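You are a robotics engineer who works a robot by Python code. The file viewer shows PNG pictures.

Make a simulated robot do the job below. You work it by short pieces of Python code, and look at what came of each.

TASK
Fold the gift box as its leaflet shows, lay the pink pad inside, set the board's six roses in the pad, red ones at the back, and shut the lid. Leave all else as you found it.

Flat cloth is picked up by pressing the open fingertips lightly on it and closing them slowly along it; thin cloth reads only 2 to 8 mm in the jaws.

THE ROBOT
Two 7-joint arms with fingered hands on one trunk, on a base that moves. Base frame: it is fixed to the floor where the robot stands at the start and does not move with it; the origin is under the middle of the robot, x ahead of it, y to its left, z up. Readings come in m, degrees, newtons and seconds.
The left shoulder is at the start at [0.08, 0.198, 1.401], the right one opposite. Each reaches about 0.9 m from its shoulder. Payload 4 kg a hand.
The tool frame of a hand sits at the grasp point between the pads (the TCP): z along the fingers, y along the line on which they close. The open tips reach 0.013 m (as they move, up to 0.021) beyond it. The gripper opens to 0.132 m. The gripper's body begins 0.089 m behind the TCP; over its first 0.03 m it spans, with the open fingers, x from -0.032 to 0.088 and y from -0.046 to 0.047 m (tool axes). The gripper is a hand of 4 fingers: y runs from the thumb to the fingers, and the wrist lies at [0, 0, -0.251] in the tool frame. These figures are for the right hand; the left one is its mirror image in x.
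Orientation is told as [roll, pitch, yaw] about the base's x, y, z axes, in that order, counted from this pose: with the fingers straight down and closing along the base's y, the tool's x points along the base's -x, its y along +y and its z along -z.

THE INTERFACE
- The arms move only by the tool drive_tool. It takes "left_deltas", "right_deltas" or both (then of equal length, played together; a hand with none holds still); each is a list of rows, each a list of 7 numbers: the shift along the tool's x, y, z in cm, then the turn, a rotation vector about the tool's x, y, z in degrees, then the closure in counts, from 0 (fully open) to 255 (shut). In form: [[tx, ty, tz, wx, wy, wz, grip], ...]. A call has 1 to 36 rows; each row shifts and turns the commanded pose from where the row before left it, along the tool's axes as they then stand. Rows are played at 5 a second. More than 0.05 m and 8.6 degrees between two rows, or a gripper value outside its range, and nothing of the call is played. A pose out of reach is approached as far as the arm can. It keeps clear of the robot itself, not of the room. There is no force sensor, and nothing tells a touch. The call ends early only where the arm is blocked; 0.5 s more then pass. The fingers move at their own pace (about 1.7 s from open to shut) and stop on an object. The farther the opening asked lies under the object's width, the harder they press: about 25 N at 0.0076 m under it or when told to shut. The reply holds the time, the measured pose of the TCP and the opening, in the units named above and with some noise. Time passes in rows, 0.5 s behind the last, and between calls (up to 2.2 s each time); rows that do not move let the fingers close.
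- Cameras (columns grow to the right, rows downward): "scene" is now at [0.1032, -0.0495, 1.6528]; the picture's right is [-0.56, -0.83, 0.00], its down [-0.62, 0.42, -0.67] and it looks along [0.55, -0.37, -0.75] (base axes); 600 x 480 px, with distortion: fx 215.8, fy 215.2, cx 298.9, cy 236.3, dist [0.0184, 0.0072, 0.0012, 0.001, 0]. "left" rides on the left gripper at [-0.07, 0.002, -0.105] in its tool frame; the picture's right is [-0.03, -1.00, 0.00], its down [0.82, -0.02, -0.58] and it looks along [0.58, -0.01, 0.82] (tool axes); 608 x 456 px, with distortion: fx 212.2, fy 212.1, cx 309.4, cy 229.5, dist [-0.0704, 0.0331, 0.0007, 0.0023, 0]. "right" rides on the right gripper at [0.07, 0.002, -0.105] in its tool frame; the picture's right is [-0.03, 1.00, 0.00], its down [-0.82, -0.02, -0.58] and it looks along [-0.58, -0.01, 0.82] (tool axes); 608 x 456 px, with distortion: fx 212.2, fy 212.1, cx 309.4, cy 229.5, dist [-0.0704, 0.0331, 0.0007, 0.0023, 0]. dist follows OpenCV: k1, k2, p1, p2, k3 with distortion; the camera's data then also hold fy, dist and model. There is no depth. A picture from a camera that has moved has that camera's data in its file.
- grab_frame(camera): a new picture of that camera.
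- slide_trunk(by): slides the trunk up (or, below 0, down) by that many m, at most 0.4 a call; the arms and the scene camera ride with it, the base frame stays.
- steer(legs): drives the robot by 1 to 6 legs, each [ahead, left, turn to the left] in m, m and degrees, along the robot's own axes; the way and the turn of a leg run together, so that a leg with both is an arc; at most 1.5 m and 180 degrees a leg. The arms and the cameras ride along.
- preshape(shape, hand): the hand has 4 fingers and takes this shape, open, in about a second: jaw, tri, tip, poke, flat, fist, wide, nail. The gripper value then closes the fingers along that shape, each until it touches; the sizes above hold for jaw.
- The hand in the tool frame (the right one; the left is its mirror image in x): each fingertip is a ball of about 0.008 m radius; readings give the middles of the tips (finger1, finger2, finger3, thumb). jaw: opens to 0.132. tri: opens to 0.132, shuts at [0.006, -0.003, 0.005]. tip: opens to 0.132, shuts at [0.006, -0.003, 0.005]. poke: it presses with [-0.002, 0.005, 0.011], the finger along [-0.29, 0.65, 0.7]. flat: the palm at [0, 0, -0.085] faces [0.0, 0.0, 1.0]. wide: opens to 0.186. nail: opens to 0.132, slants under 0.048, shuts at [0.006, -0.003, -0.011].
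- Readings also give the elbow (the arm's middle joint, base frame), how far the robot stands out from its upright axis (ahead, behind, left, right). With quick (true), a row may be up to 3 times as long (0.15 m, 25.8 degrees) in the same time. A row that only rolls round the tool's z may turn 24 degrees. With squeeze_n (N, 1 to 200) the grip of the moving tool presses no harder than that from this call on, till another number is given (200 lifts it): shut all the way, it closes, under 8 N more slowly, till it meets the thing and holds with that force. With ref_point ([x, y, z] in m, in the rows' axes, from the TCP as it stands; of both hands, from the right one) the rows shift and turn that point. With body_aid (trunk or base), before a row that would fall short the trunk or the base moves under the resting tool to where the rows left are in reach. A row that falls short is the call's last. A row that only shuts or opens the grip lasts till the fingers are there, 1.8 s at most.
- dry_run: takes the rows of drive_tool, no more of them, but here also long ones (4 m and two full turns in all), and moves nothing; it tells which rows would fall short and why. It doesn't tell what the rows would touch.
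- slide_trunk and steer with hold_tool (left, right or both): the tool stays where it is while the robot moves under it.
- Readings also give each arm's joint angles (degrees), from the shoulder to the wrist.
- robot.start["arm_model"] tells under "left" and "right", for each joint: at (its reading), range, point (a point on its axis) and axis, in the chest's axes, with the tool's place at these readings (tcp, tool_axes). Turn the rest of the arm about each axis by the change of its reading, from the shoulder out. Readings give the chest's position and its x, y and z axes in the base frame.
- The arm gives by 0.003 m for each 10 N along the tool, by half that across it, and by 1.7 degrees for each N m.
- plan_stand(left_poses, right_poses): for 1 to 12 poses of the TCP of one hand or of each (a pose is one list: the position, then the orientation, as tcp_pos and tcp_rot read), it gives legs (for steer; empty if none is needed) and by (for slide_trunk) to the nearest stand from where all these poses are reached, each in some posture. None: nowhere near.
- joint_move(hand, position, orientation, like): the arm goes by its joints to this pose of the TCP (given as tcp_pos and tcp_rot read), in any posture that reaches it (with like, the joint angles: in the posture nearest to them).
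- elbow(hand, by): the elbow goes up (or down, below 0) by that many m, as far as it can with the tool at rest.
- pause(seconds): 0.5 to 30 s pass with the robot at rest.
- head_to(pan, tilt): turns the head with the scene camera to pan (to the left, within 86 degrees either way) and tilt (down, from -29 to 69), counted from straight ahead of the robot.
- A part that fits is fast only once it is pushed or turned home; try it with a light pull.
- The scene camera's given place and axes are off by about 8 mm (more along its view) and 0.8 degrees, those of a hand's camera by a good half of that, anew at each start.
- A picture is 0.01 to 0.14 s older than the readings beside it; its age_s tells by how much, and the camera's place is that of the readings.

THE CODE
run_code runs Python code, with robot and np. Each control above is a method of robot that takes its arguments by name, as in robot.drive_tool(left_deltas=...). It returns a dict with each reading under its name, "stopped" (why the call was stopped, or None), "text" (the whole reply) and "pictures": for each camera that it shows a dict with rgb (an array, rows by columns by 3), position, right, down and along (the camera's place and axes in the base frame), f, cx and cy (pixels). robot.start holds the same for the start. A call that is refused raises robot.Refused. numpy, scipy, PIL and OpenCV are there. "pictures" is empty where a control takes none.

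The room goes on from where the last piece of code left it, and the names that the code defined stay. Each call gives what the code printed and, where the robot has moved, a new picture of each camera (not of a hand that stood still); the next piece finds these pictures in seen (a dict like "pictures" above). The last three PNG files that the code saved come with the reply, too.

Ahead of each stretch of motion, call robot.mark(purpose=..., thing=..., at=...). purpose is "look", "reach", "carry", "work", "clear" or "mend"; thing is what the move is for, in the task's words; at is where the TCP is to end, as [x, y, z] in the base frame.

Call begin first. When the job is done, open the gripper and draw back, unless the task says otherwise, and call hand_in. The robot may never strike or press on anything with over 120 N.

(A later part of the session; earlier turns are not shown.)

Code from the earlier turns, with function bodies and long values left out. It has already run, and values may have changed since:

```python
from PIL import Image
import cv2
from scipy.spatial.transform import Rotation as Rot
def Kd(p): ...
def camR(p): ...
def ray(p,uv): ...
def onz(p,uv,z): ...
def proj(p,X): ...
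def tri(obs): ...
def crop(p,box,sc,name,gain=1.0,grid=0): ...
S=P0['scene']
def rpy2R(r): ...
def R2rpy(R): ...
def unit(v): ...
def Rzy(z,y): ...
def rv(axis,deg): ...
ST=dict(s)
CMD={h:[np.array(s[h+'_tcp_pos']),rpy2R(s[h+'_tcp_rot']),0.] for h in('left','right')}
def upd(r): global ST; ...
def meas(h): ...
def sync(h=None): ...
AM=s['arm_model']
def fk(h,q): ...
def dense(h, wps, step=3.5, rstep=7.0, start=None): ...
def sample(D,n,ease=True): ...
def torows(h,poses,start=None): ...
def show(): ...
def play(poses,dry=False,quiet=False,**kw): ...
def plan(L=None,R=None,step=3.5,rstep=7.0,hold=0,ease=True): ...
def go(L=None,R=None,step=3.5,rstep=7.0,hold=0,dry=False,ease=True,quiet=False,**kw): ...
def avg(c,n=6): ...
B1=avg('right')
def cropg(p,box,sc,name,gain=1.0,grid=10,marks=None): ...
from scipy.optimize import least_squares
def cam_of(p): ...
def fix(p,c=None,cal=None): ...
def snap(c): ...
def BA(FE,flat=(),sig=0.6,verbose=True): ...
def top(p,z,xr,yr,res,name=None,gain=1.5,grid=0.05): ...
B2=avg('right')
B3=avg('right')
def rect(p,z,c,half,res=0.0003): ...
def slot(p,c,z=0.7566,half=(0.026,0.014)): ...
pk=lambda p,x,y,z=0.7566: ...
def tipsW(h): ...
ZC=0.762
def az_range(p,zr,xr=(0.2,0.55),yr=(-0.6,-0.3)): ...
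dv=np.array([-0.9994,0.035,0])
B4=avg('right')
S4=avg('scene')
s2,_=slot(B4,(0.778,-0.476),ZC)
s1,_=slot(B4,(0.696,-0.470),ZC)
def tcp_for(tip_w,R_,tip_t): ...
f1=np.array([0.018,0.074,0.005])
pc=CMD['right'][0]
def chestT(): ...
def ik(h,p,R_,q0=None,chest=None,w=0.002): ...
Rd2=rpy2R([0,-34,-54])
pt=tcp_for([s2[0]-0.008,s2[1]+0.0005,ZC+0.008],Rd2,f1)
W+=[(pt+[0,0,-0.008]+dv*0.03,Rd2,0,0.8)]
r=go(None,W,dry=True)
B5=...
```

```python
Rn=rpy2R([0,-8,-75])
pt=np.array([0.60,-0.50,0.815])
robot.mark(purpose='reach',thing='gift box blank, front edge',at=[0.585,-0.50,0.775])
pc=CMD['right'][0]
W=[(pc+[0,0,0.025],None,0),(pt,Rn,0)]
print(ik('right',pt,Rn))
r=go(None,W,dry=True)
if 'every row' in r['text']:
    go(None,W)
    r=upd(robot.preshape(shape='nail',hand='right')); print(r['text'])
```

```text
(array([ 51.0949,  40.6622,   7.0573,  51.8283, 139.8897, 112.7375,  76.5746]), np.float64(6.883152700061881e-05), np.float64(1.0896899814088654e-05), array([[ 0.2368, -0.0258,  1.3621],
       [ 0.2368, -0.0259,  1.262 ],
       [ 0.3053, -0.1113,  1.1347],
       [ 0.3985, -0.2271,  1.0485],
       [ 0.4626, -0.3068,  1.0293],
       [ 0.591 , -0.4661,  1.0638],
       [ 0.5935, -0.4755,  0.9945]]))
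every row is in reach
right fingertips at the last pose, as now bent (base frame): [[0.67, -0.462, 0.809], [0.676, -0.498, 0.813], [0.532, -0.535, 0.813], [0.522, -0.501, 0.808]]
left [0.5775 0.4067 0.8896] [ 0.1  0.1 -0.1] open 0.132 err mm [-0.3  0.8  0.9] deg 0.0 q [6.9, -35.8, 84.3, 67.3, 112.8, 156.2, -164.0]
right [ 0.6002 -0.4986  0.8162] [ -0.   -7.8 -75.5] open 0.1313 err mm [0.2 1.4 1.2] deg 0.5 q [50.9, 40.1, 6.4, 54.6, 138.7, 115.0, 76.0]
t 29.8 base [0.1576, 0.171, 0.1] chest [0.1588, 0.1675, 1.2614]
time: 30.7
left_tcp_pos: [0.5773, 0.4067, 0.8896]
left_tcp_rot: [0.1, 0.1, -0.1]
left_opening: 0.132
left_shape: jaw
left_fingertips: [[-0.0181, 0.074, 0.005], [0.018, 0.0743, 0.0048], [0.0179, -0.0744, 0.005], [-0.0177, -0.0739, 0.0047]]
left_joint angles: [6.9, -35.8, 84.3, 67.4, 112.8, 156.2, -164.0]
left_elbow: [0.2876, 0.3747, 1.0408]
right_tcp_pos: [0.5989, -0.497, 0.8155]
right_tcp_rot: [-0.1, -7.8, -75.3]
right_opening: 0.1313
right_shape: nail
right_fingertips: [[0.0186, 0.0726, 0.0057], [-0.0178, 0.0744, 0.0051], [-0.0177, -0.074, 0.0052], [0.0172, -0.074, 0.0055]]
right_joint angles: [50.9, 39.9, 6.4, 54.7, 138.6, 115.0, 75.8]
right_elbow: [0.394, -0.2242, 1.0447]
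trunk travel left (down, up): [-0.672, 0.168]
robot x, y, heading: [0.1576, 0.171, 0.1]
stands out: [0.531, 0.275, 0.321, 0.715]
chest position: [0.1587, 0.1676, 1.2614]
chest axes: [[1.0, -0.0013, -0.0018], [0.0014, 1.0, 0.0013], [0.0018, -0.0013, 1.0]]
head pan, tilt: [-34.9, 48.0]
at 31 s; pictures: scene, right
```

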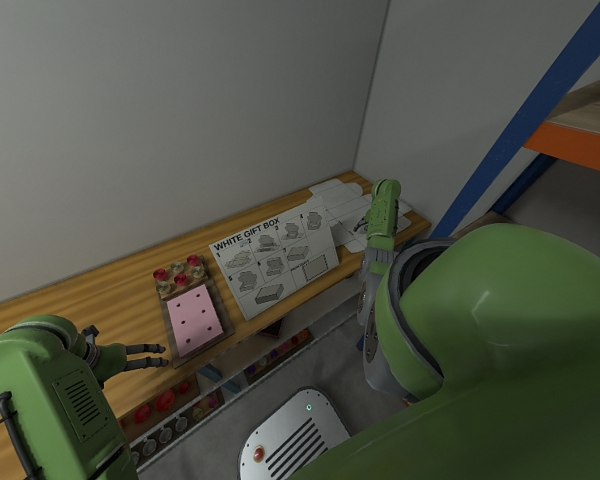

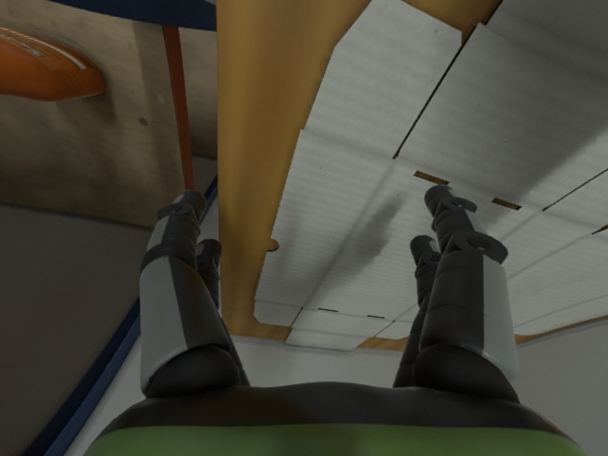

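```python
B6=avg('right')
Rn=rpy2R([0,-3,-92])
go(None,[((0.59,-0.505,0.80),Rn,187)],hold=3)
print(ST['right_fingertips'])
B7=avg('right'); cropg(B7,(180,130,440,400),4,'a.png',3.0,20)
S5=avg('scene'); cropg(S5,(330,190,410,270),10,'b.png',1.6)
top(B6,ZC,(0.44,0.9),(-0.9,-0.36),0.0005,'c.png');
```

```text
left [0.5774 0.4067 0.8896] [ 0.1  0.1 -0.1] open 0.132 err mm [-0.4  0.8  0.9] deg 0.0 q [6.9, -35.8, 84.3, 67.4, 112.8, 156.2, -164.0]
right [ 0.5893 -0.5036  0.8007] [ -0.4  -2.7 -92.3] open 0.0418 err mm [-0.7  1.4  0.7] deg 0.6 q [52.5, 47.8, 1.2, 45.4, 140.9, 112.9, 92.6]
t 32.9 base [0.1576, 0.171, 0.1] chest [0.1587, 0.1674, 1.2614]
[[0.0184, 0.0253, -0.0105], [-0.0178, 0.0248, -0.01], [-0.0178, -0.0241, -0.0107], [0.0182, -0.03, -0.0085]]
at 33 s; pictures: scene, right, a.png, b.png, c.png
```

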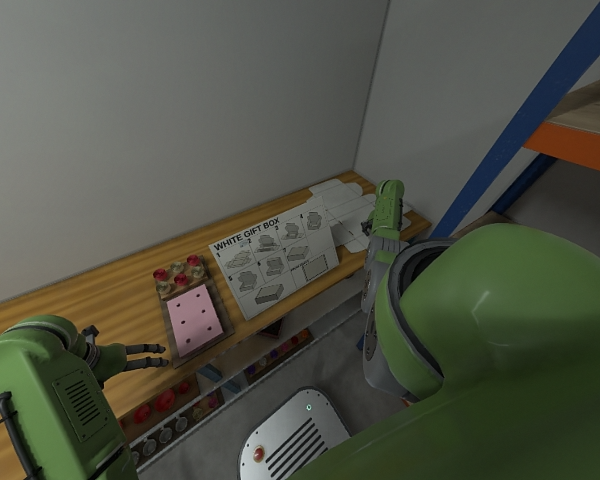

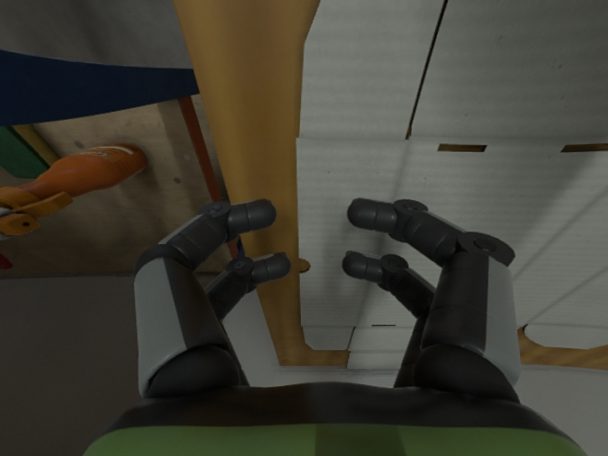

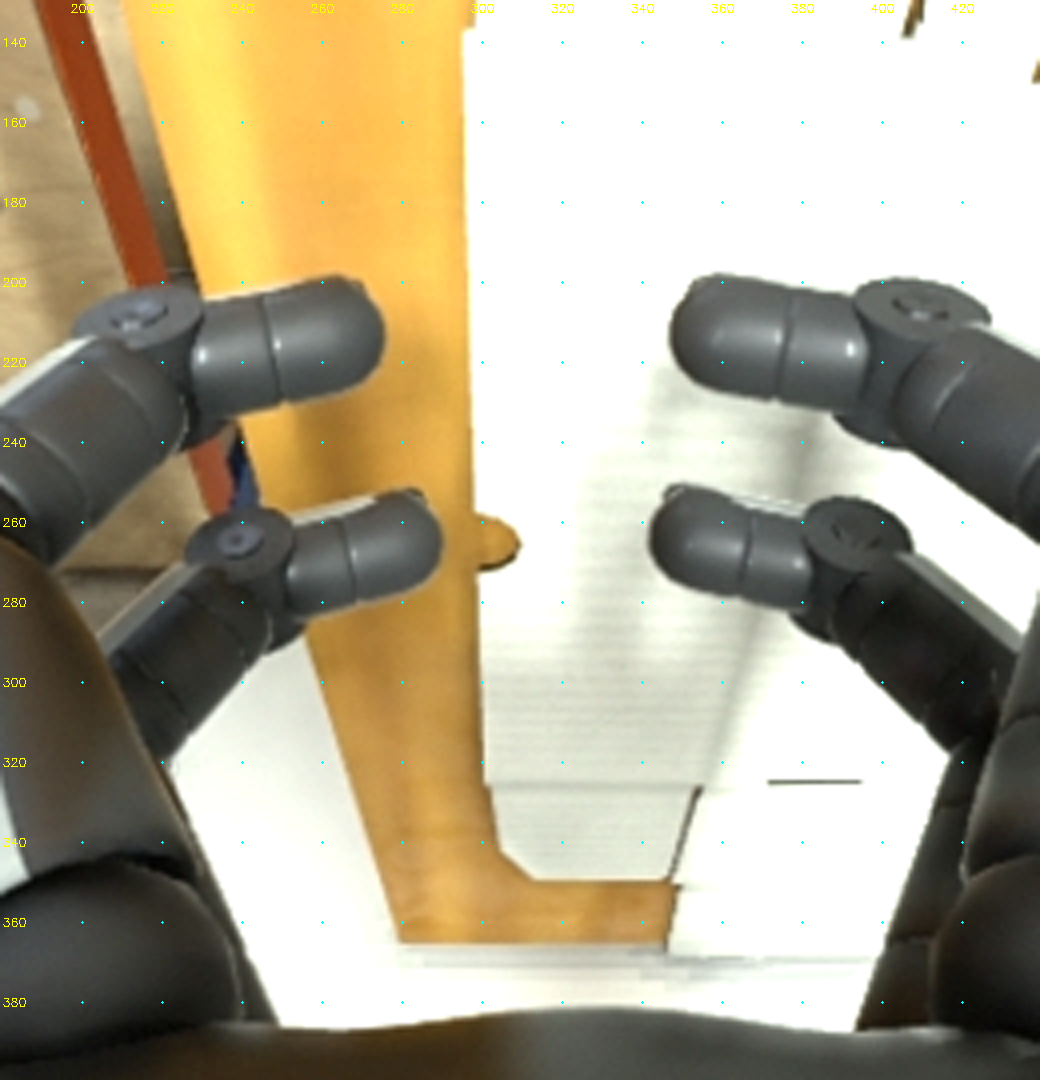

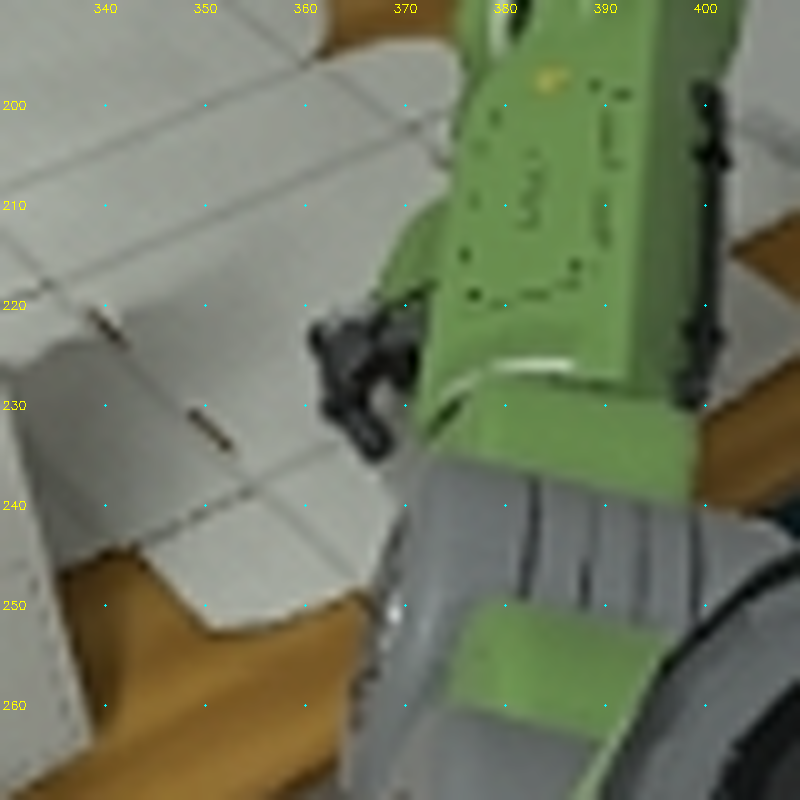

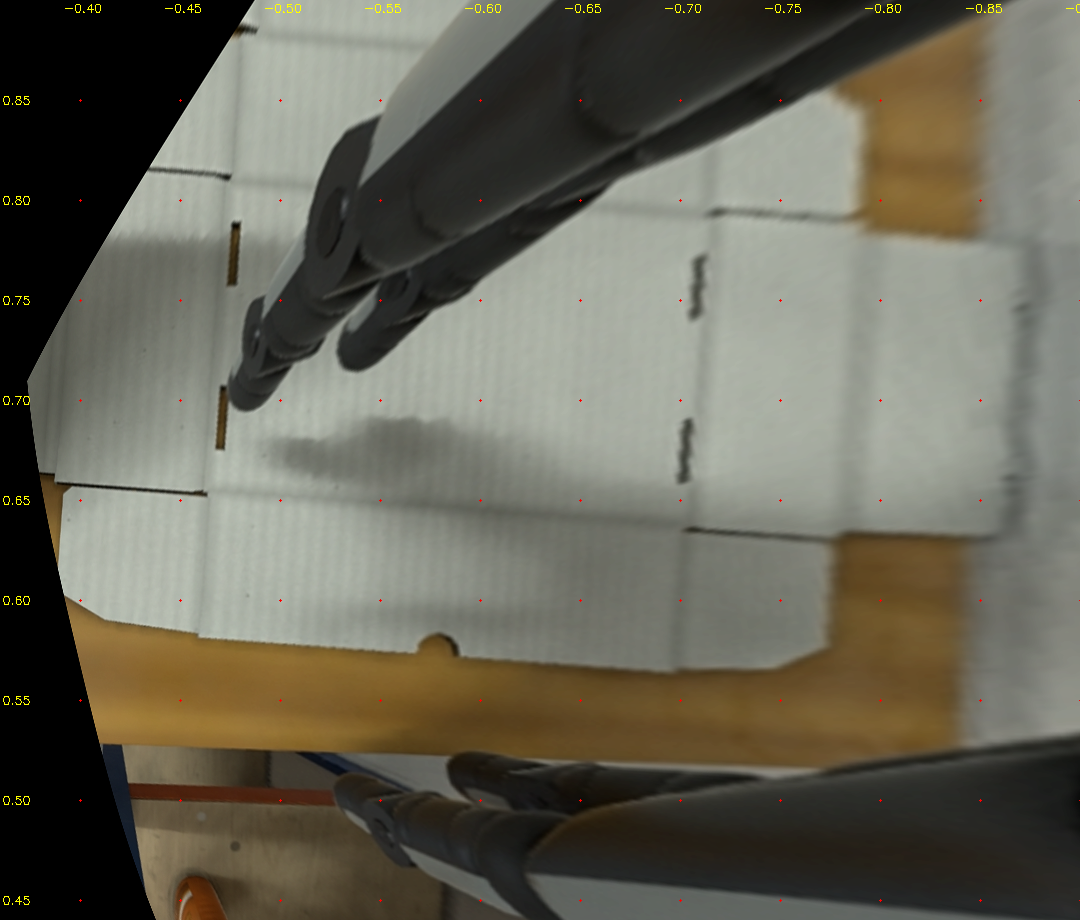

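```python
def darkcol(p,v0,v1,u0,u1):
    g=p['rgb'].astype(float).mean(2); out=[]
    for v in range(v0,v1,4):
        row=g[v:v+4,u0:u1].mean(0); i=row.argmin(); out.append((u0+i,v+1.5))
    return out
A=[];b=[]
for nm,p,box in(('B1',B1,(295,375,295,314)),('B3',B3,(320,375,280,298)),('B4',B4,(330,375,293,312)),('B5',B5,(295,375,348,372)),('S',S,(20,170,315,338)),('S4',S4,(30,160,350,395))):
    uv=darkcol(p,*box); q=fix(p); r=ray(q,uv); az=np.degrees(np.arctan2(r[:,1],r[:,0])); a0=np.median(az); print(nm,q['position'],a0,az.std())
    n=np.array([-np.sin(np.radians(a0)),np.cos(np.radians(a0))]); A.append(n); b.append(n@q['position'][:2])
c=np.linalg.lstsq(np.array(A),np.array(b),rcond=None)[0]; print(c,np.array(A)@c-b)
S5=avg('scene',10)
top(S4,ZC,(0.85,1.2),(-0.9,-0.4),0.0005,'a.png',2); top(B5,ZC,(0.85,1.2),(-0.9,-0.4),0.0005,'b.png',2);top(B2,ZC,(0.85,1.2),(-0.9,-0.4),0.0005,'c.png',2);
```

```text
B1 [ 0.4499 -0.2905  0.9962] -42.09925486362313 0.01734439577204713
B3 [ 0.6479 -0.4128  0.8691] -45.634137693669445 0.07095978196037919
B4 [ 0.5299 -0.4159  0.8479] -38.84851131574217 0.01258404234634011
B5 [ 0.6177 -0.4277  0.8304] -42.777940873602944 0.07839034083869113
S [ 0.1002 -0.0461  1.6558] -39.78655670654211 0.08547391416689055
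S4 [0.2561 0.1228 1.5165] -49.87050158797872 0.08001250658904126
[ 1.0979 -0.8745] [ 0.0011 -0.0012 -0.0008 -0.0018  0.0019  0.0009]
at 33 s; pictures: a.png, b.png, c.png
```

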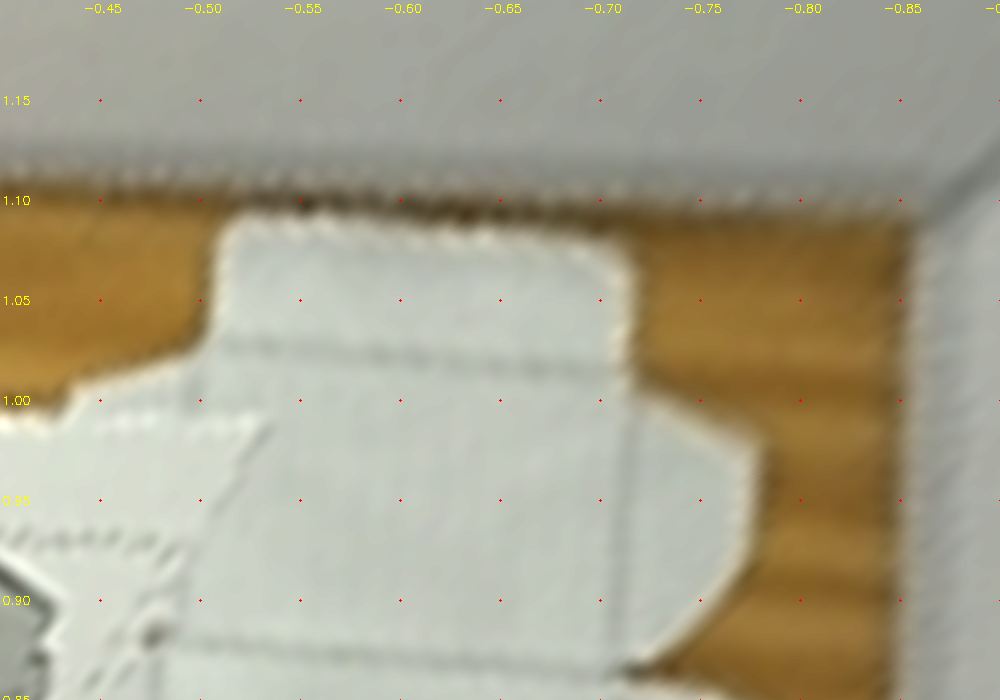

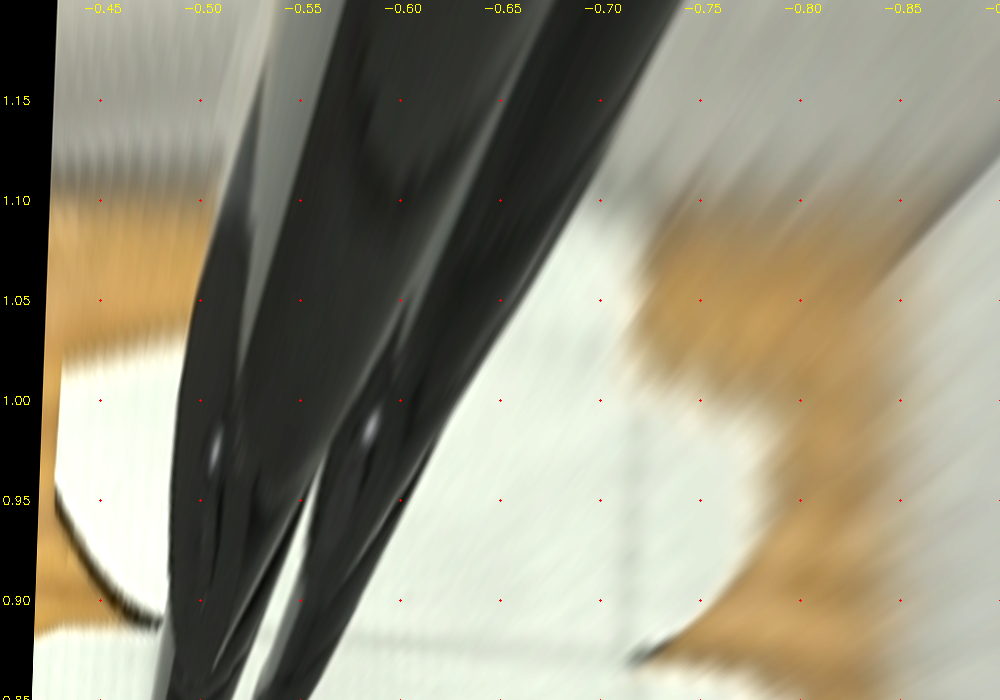

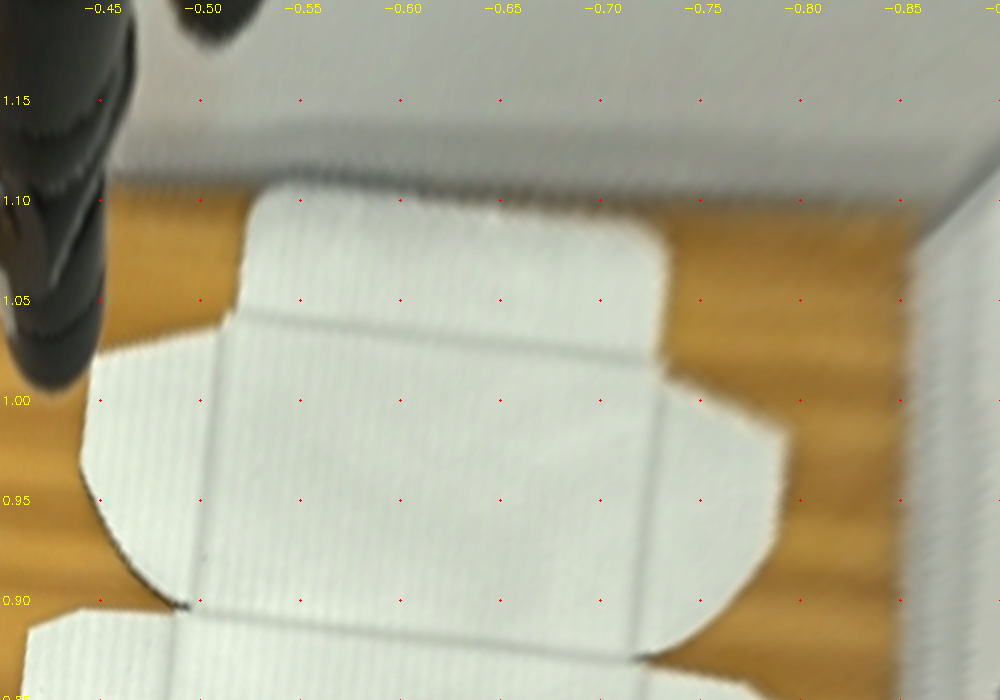

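```python
ZT=0.7598
Rn=rv([np.sin(np.radians(4)),np.cos(np.radians(4)),0],-7)@rpy2R([0,0,-94]); print(Rn[:,2],Rn[:,1])
top(B7,ZC,(0.53,0.68),(-0.62,-0.44),0.0002,'a.png',2,grid=0.01)
t3=np.array(ST['right_fingertips'][2]); 
ub=np.array([np.cos(np.radians(4)),-np.sin(np.radians(4)),0])
e0=np.array([0.5768,-0.525,0])
tip0=e0-ub*0.016+[0,0,ZT+0.0085]
pt=tcp_for(tip0,Rn,t3); print(pt, ik('right',pt,Rn)[:3])
go(None,[(pt+[0,0,0.006],Rn,187),(pt,Rn,187,0.3)],step=1.0)
print(tipsW('right'),ST['right_fingertips'])
B8=avg('right'); cropg(B8,(200,150,400,320),5,'b.png',2.0,10)
```

```text
[ 0.1216 -0.0085 -0.9925] [ 0.9901 -0.0692  0.1219]
[ 0.5872 -0.5079  0.7606] (array([ 56.0379,  48.5458,  -3.0456,  42.2996, 154.5506, 100.4938,  96.4467]), np.float64(5.281793243054135e-05), np.float64(7.902829563834292e-06))
left [0.5774 0.4067 0.8896] [ 0.1  0.1 -0.1] open 0.132 err mm [-0.4  0.8  0.9] deg 0.0 q [6.9, -35.7, 84.2, 67.3, 112.8, 156.2, -164.0]
right [ 0.588  -0.5063  0.7604] [  6.6   0.  -94.3] open 0.0332 err mm [ 0.8  1.6 -0.2] deg 0.5 q [55.8, 47.8, -2.7, 43.5, 153.5, 101.9, 96.5]
t 34.6 base [0.1576, 0.171, 0.1] chest [0.1587, 0.1674, 1.2614]
[[ 0.6136 -0.4908  0.7742]
 [ 0.6105 -0.5256  0.7736]
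 [ 0.5607 -0.5223  0.7686]
 [ 0.5623 -0.4867  0.7669]] [[0.0174, 0.0258, -0.0109], [-0.0176, 0.0252, -0.0104], [-0.018, -0.0249, -0.0111], [0.0176, -0.0262, -0.0096]]
at 35 s; pictures: scene, right, a.png, b.png
```

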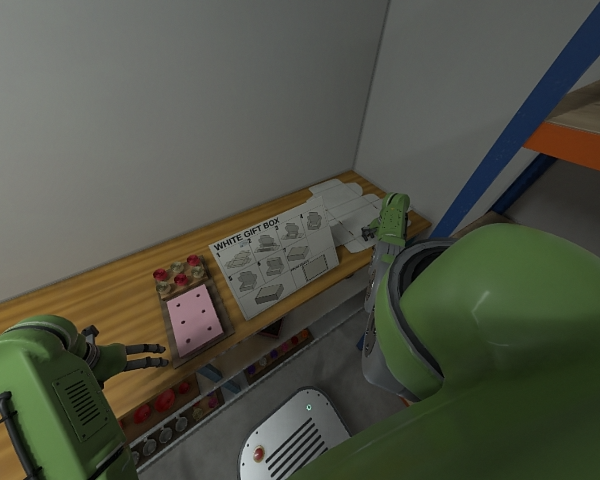

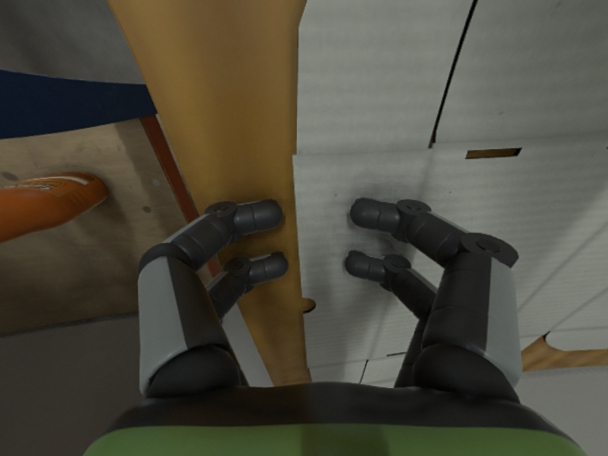

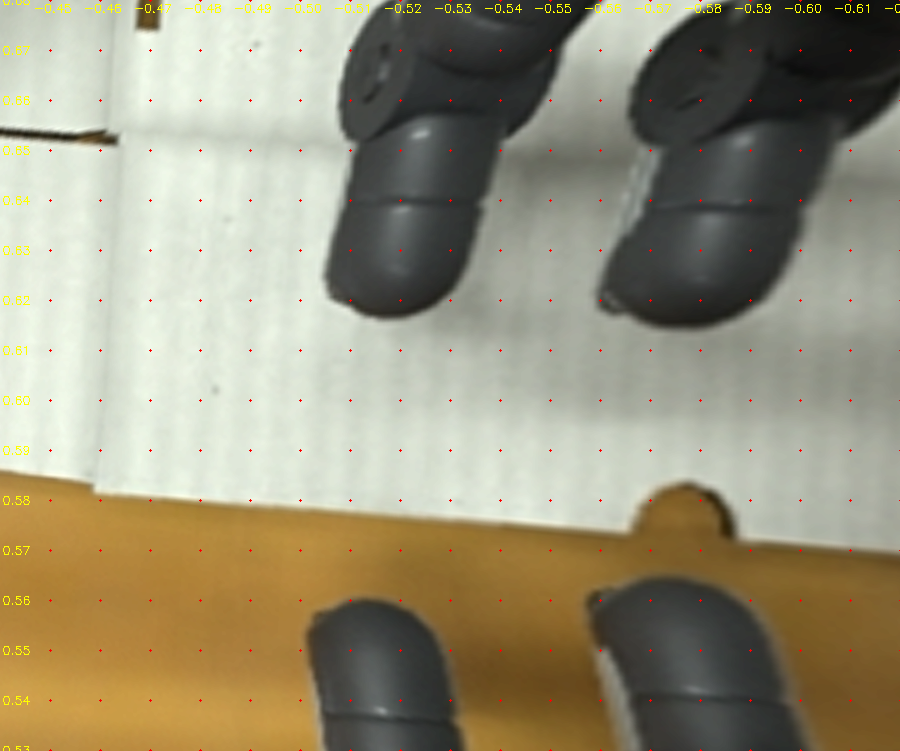

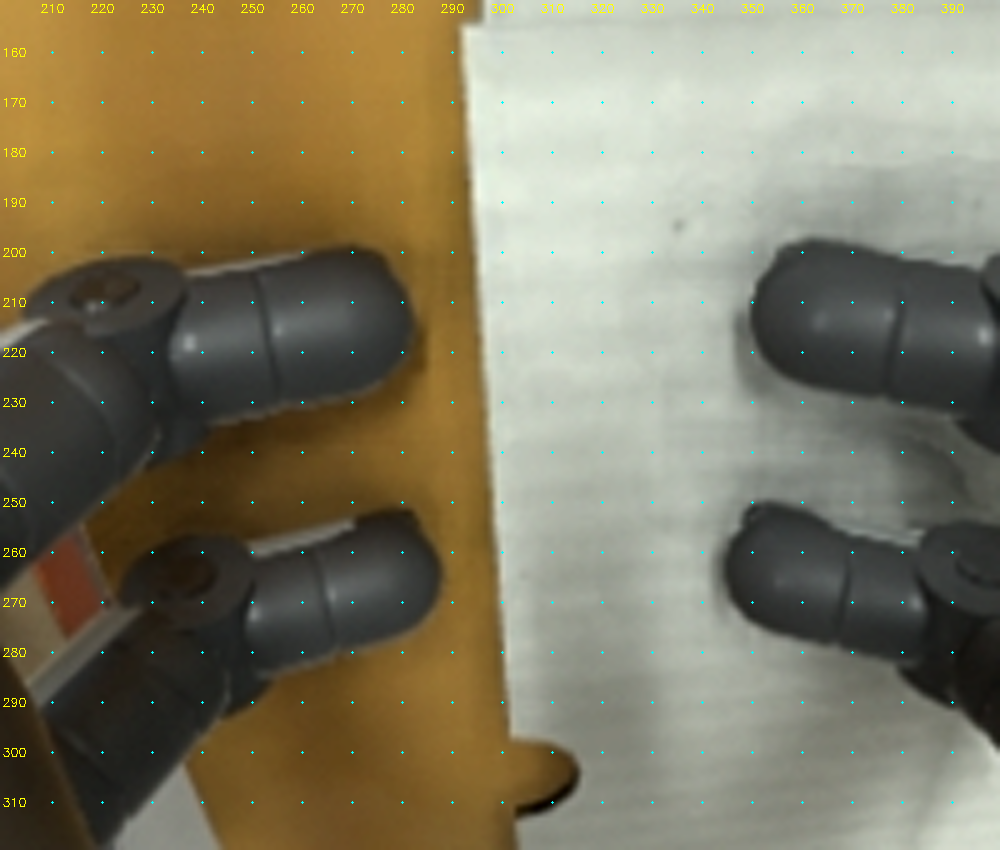

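```python
robot.mark(purpose='work',thing='gift box blank, front edge',at=list(map(float,pt+ub*0.014)))
p1=pt+[0,0,-0.002]
go(None,[(p1,Rn,187,0.2),(p1+ub*0.014,Rn,187,0.3)],ease=False)
print(tipsW('right'),ST['right_fingertips'])
B9=avg('right'); cropg(B9,(200,150,400,320),5,'b.png',2.0,10)
top(B9,ZC,(0.53,0.68),(-0.62,-0.44),0.0002,'a.png',2,grid=0.01);
```

```text
left [0.5772 0.4069 0.8896] [ 0.1  0.1 -0.1] open 0.132 err mm [-0.6  1.   0.9] deg 0.0 q [6.8, -35.7, 84.2, 67.3, 112.8, 156.2, -164.0]
right [ 0.6003 -0.5067  0.7595] [  6.5   0.  -94.3] open 0.0338 err mm [-0.9  2.2  0.9] deg 0.6 q [54.8, 52.6, -5.1, 37.6, 155.4, 97.3, 99.3]
t 36.2 base [0.1575, 0.171, 0.1] chest [0.1584, 0.1677, 1.2614]
[[ 0.6259 -0.4912  0.7733]
 [ 0.6228 -0.526   0.7727]
 [ 0.5715 -0.5224  0.767 ]
 [ 0.5752 -0.487   0.7679]] [[0.0174, 0.0258, -0.0109], [-0.0176, 0.0252, -0.0104], [-0.0178, -0.0265, -0.0106], [0.0178, -0.0254, -0.0113]]
at 36 s; pictures: scene, right, b.png, a.png
```

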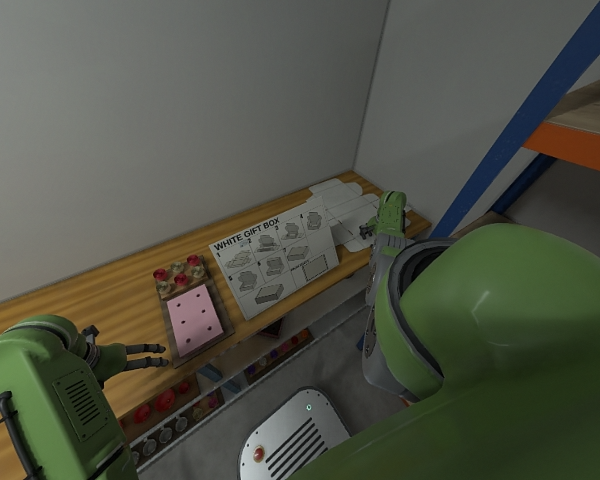

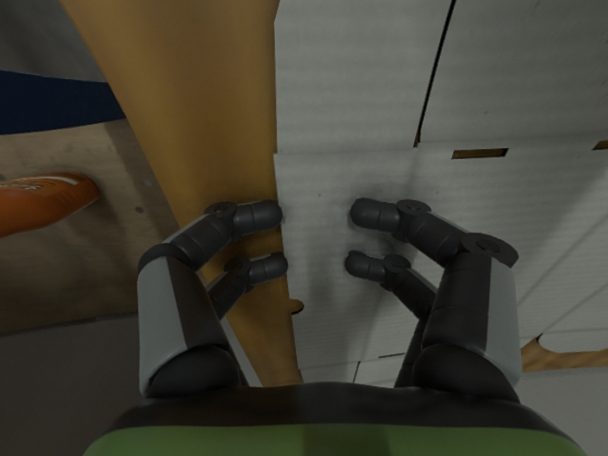

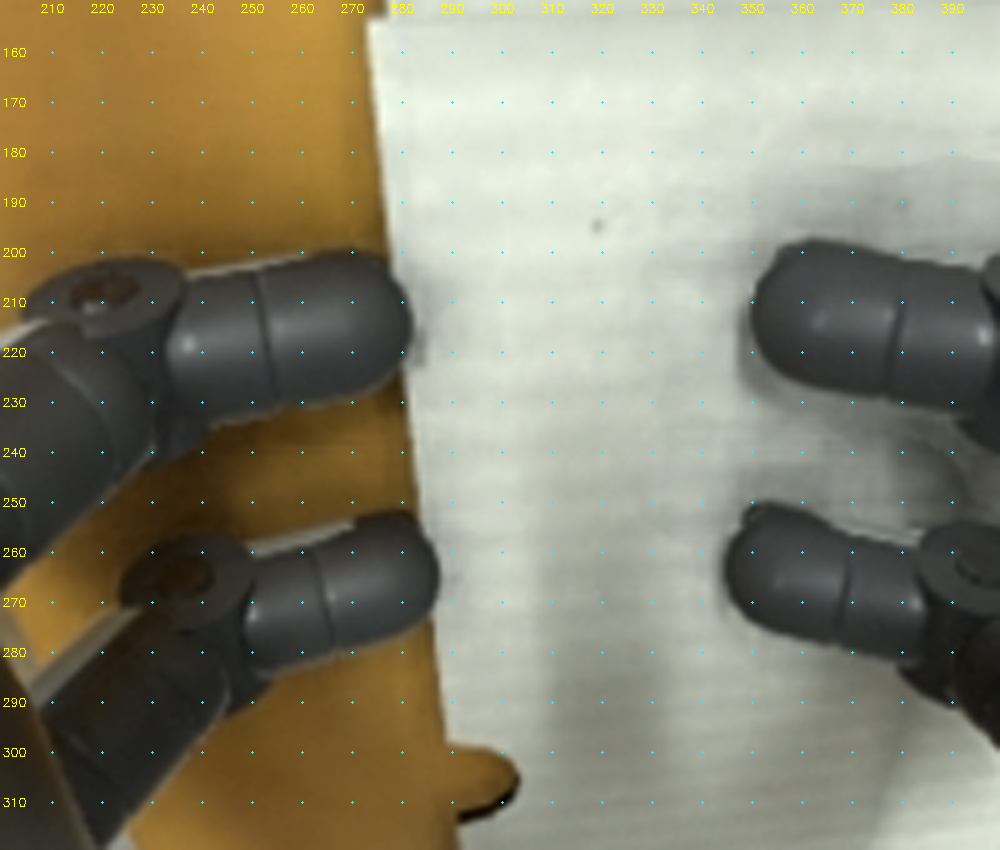

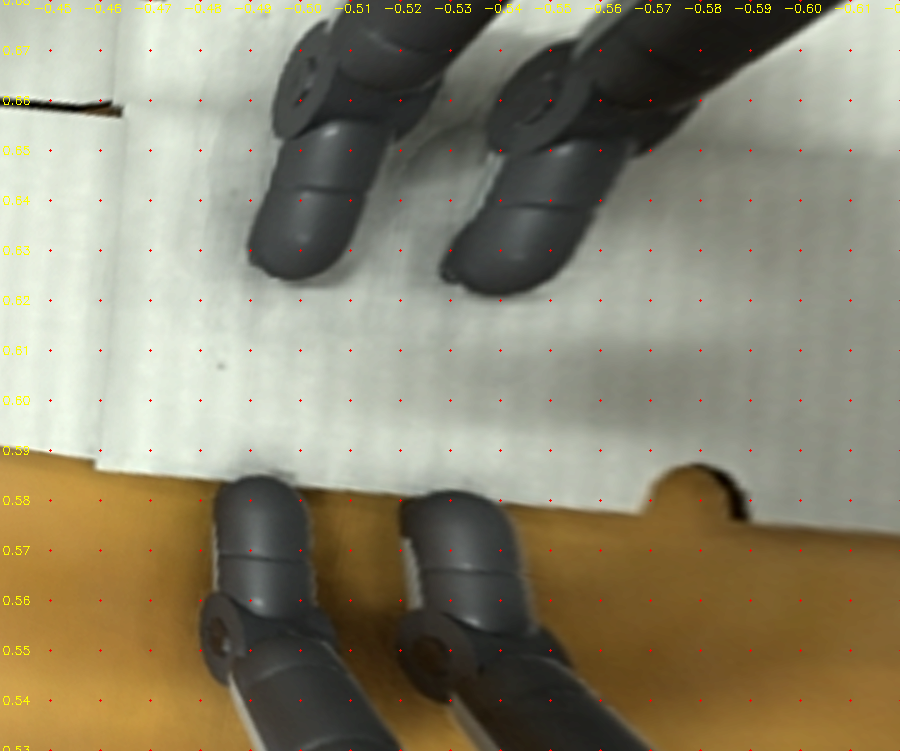

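```python
def edge_line(p,yr=(-0.56,-0.465),xr=(0.55,0.62),z=ZC):
    a,Xg,Y=rect(p,z,((xr[0]+xr[1])/2,(yr[0]+yr[1])/2),((xr[1]-xr[0])/2,(yr[1]-yr[0])/2)); m=(a[...,2]>0.75*a[...,0])&(a[...,1]>70)
    out=[]
    for y in(-0.468,-0.474,-0.51,-0.555):
        j=np.abs(Y[0]-y).argmin(); col=m[:,j]; i=np.nonzero(~col)[0]; out.append(round(Xg[i.max(),j],4) if len(i) else None)
    return out
print(edge_line(B8),edge_line(B9))
go(None,[(p1+ub*0.024,Rn,187,0.25)],ease=False)
print(tipsW('right'),ST['right_fingertips'])
B10=avg('right'); cropg(B10,(200,130,500,320),4,'b.png',2.0,10); print(edge_line(B10))
S6=avg('scene'); top(S6,ZC,(0.5,1.2),(-0.9,-0.25),0.0007,'a.png',1.6);
```

```text
[np.float64(0.5797), np.float64(0.5794), np.float64(0.6199), np.float64(0.6199)] [np.float64(0.5851), np.float64(0.5848), np.float64(0.5821), np.float64(0.5782)]
left [0.5772 0.4069 0.8896] [ 0.1  0.1 -0.1] open 0.132 err mm [-0.6  1.   0.9] deg 0.0 q [6.8, -35.7, 84.2, 67.3, 112.8, 156.2, -164.0]
right [ 0.6111 -0.5081  0.7609] [  6.8   0.1 -94.5] open 0.0353 err mm [-0.1  1.5  2.3] deg 0.5 q [54.2, 56.1, -6.9, 33.4, 157.3, 93.7, 101.2]
t 37.5 base [0.1576, 0.171, 0.1] chest [0.1584, 0.1677, 1.2614]
[[ 0.6367 -0.4927  0.7748]
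 [ 0.6334 -0.5275  0.7742]
 [ 0.5822 -0.5237  0.7683]
 [ 0.586  -0.4883  0.7691]] [[0.0174, 0.0258, -0.0109], [-0.0176, 0.0252, -0.0104], [-0.0178, -0.0265, -0.0106], [0.0178, -0.0254, -0.0113]]
[np.float64(0.5941), np.float64(0.5938), np.float64(0.5905), np.float64(0.5866)]
at 37 s; pictures: scene, right, b.png, a.png
```

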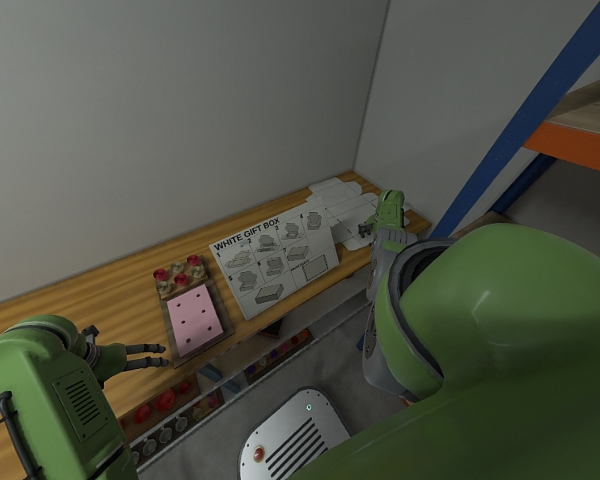

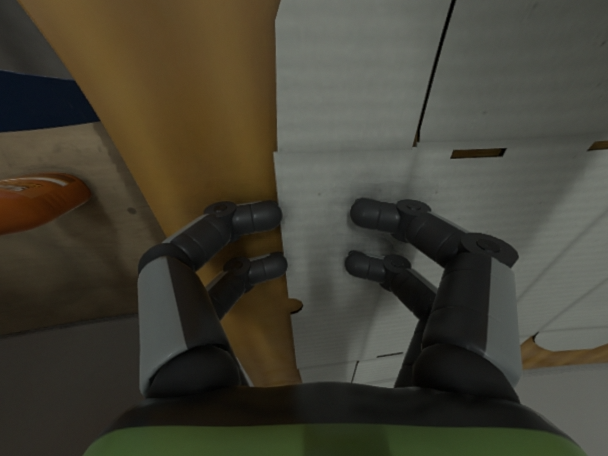

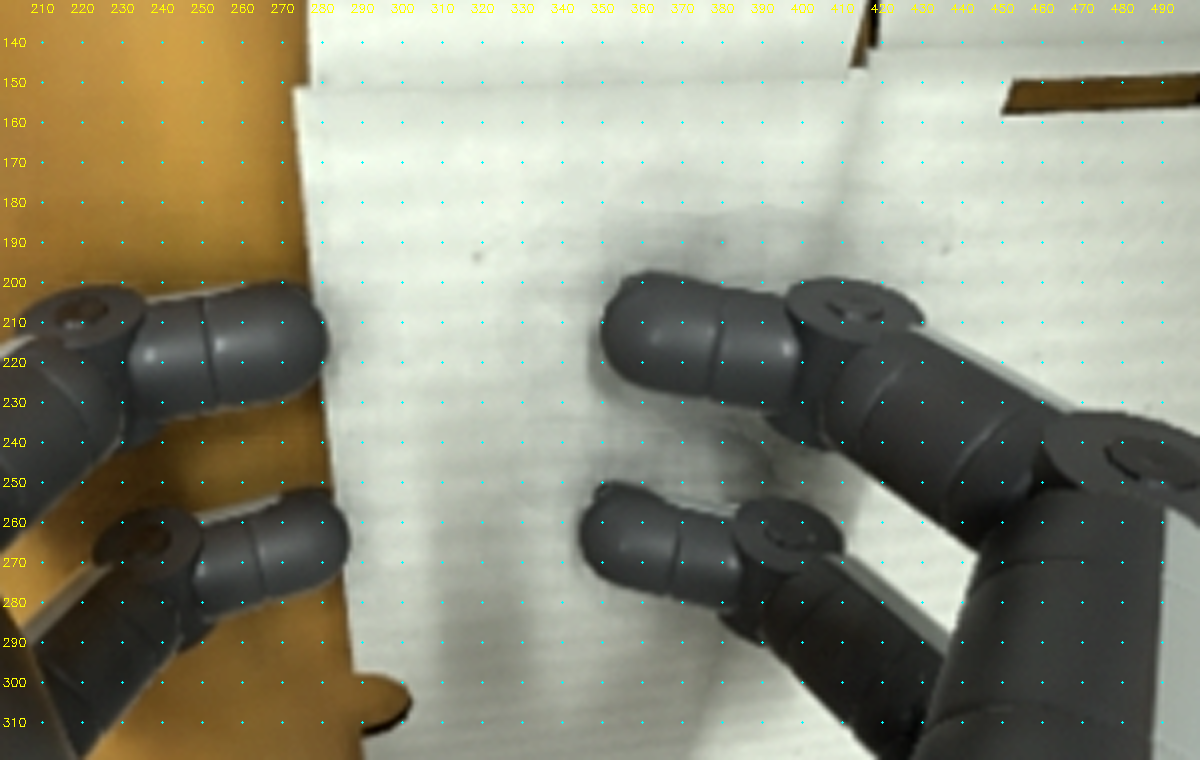

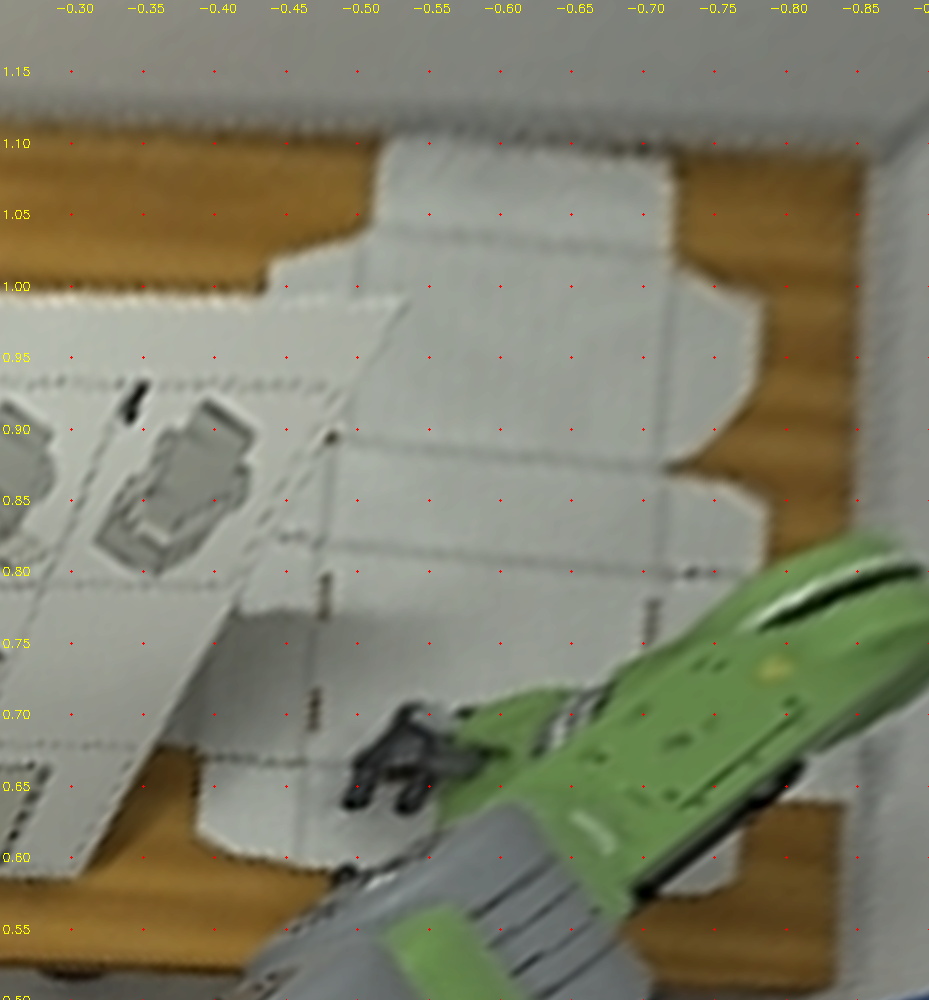

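```python
go(None,[(p1+ub*0.030,Rn,187,0.3)],ease=False)
print(ST['right_fingertips'])
B11=avg('right',3); print(edge_line(B11))
go(None,[(p1+ub*0.032+[0,0,0.004],Rn,187,0.25),(p1+ub*0.034+[0,0,0.014],Rn,187,0.35)],ease=False)
print(tipsW('right'),ST['right_fingertips'])
B12=avg('right'); cropg(B12,(200,130,500,320),4,'b.png',2.0,10); print(edge_line(B12))
```

```text
left [0.5771 0.4068 0.8897] [ 0.1  0.1 -0.1] open 0.132 err mm [-0.7  0.9  1. ] deg 0.0 q [6.8, -35.7, 84.2, 67.3, 112.8, 156.2, -164.0]
right [ 0.6166 -0.5078  0.7611] [  6.8   0.1 -94.5] open 0.0353 err mm [-0.6  2.2  2.5] deg 0.5 q [53.7, 59.0, -8.3, 29.8, 158.5, 90.9, 102.5]
t 38.5 base [0.1576, 0.1709, 0.1] chest [0.1584, 0.1676, 1.2614]
[[0.0174, 0.0258, -0.0109], [-0.0176, 0.0252, -0.0104], [-0.0178, -0.0265, -0.0106], [0.0178, -0.0254, -0.0113]]
[np.float64(0.5998), np.float64(0.5992), np.float64(0.5959), np.float64(0.5914)]
left [0.5771 0.4066 0.8898] [ 0.1  0.1 -0.1] open 0.132 err mm [-0.7  0.7  1.1] deg 0.0 q [6.9, -35.7, 84.2, 67.3, 112.8, 156.2, -164.0]
right [ 0.6195 -0.508   0.7711] [  6.9   0.2 -94.4] open 0.0358 err mm [-1.7  2.3 -1.5] deg 0.5 q [53.6, 57.1, -6.3, 32.9, 156.9, 95.0, 101.3]
t 39.9 base [0.1575, 0.171, 0.1] chest [0.158, 0.1682, 1.2607]
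[[ 0.6451 -0.4926  0.7851]
 [ 0.6418 -0.5274  0.7844]
 [ 0.5898 -0.5237  0.7777]
 [ 0.593  -0.488   0.7774]] [[0.0174, 0.0258, -0.0109], [-0.0176, 0.0252, -0.0104], [-0.0179, -0.0274, -0.01], [0.0179, -0.027, -0.0096]]
[np.float64(0.6022), np.float64(0.6016), np.float64(0.5989), np.float64(0.5944)]
at 40 s; pictures: scene, right, b.png
```

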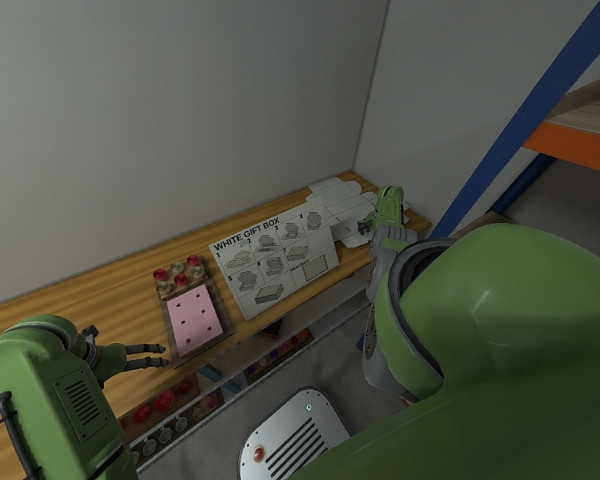

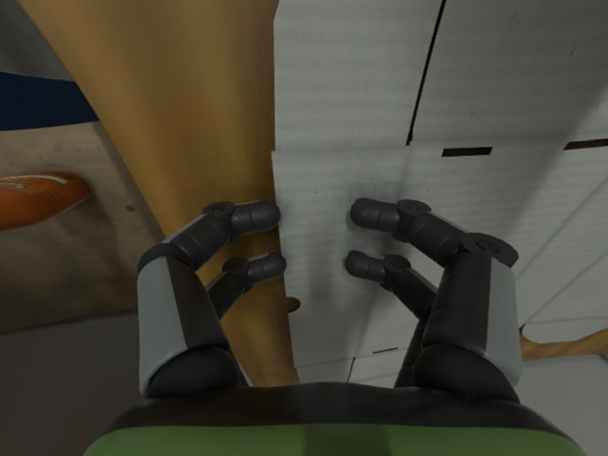

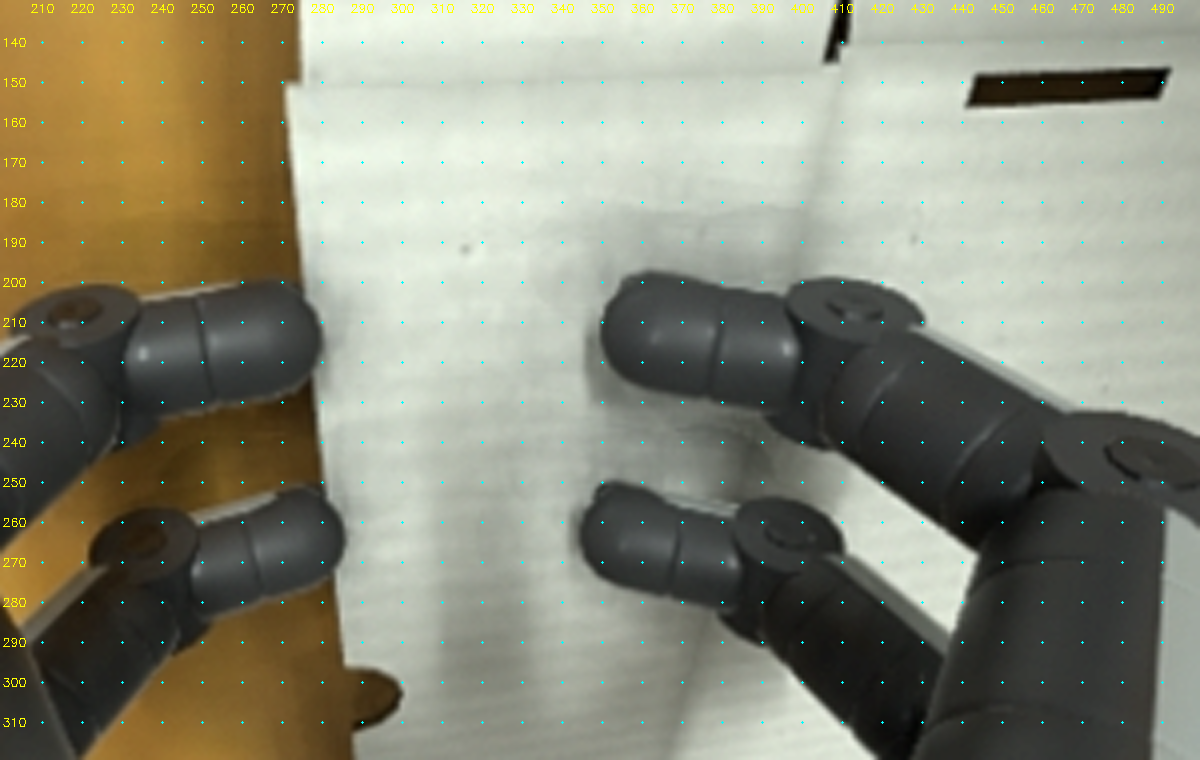

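```python
def atdist(p,uv,P,d):
    q=fix(p); o=q['position']; r=ray(q,uv)[0]; b=r@(o-P); c=(o-P)@(o-P)-d*d; D=b*b-c
    return [o+r*(-b+s_*np.sqrt(max(D,0))) for s_ in(-1,1)]
A0=onz(fix(B10),[(273,151.2),(414,146),(451,153.5)],0.7625); print(A0)
# the same three points in B12: solve height of each from known spacing
q=fix(B12)
for z in(0.768,0.770,0.772,0.774):
    E=onz(q,(271,150.5),z)[0]; print('z',z,E)
    for uv,d in(((407,144.5),np.linalg.norm(A0[1]-A0[0])),((442,152),np.linalg.norm(A0[2]-A0[0]))):
        print('    ',atdist(B12,uv,E,d)[1])
S7=avg('scene',10); 
a=np.hstack([cv2.resize(x['rgb'][165:265,295:425],None,fx=5,fy=5,interpolation=cv2.INTER_CUBIC) for x in(S6,S7)]); Image.fromarray(np.clip(a*1.6,0,255).astype('u1')).save('a.png')
a=np.hstack([cv2.resize(x['rgb'][0:380,380:608],None,fx=2.5,fy=2.5,interpolation=cv2.INTER_CUBIC) for x in(B11,B12)]); Image.fromarray(np.clip(a*1.6,0,255).astype('u1')).save('b.png')
```

```text
[[ 0.5955 -0.4582  0.7625]
 [ 0.6656 -0.4642  0.7625]
 [ 0.6875 -0.4705  0.7625]]
z 0.768 [ 0.6037 -0.4603  0.768 ]
     [ 0.6739 -0.4649  0.7716]
     [ 0.6959 -0.4715  0.7706]
z 0.77 [ 0.6039 -0.4598  0.77  ]
     [ 0.6741 -0.465   0.7713]
     [ 0.696  -0.4716  0.7705]
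z 0.772 [ 0.604  -0.4593  0.772 ]
     [ 0.6742 -0.4651  0.7711]
     [ 0.6961 -0.4716  0.7704]
z 0.774 [ 0.6042 -0.4589  0.774 ]
     [ 0.6743 -0.4651  0.771 ]
     [ 0.6961 -0.4716  0.7703]
at 40 s; pictures: a.png, b.png
```

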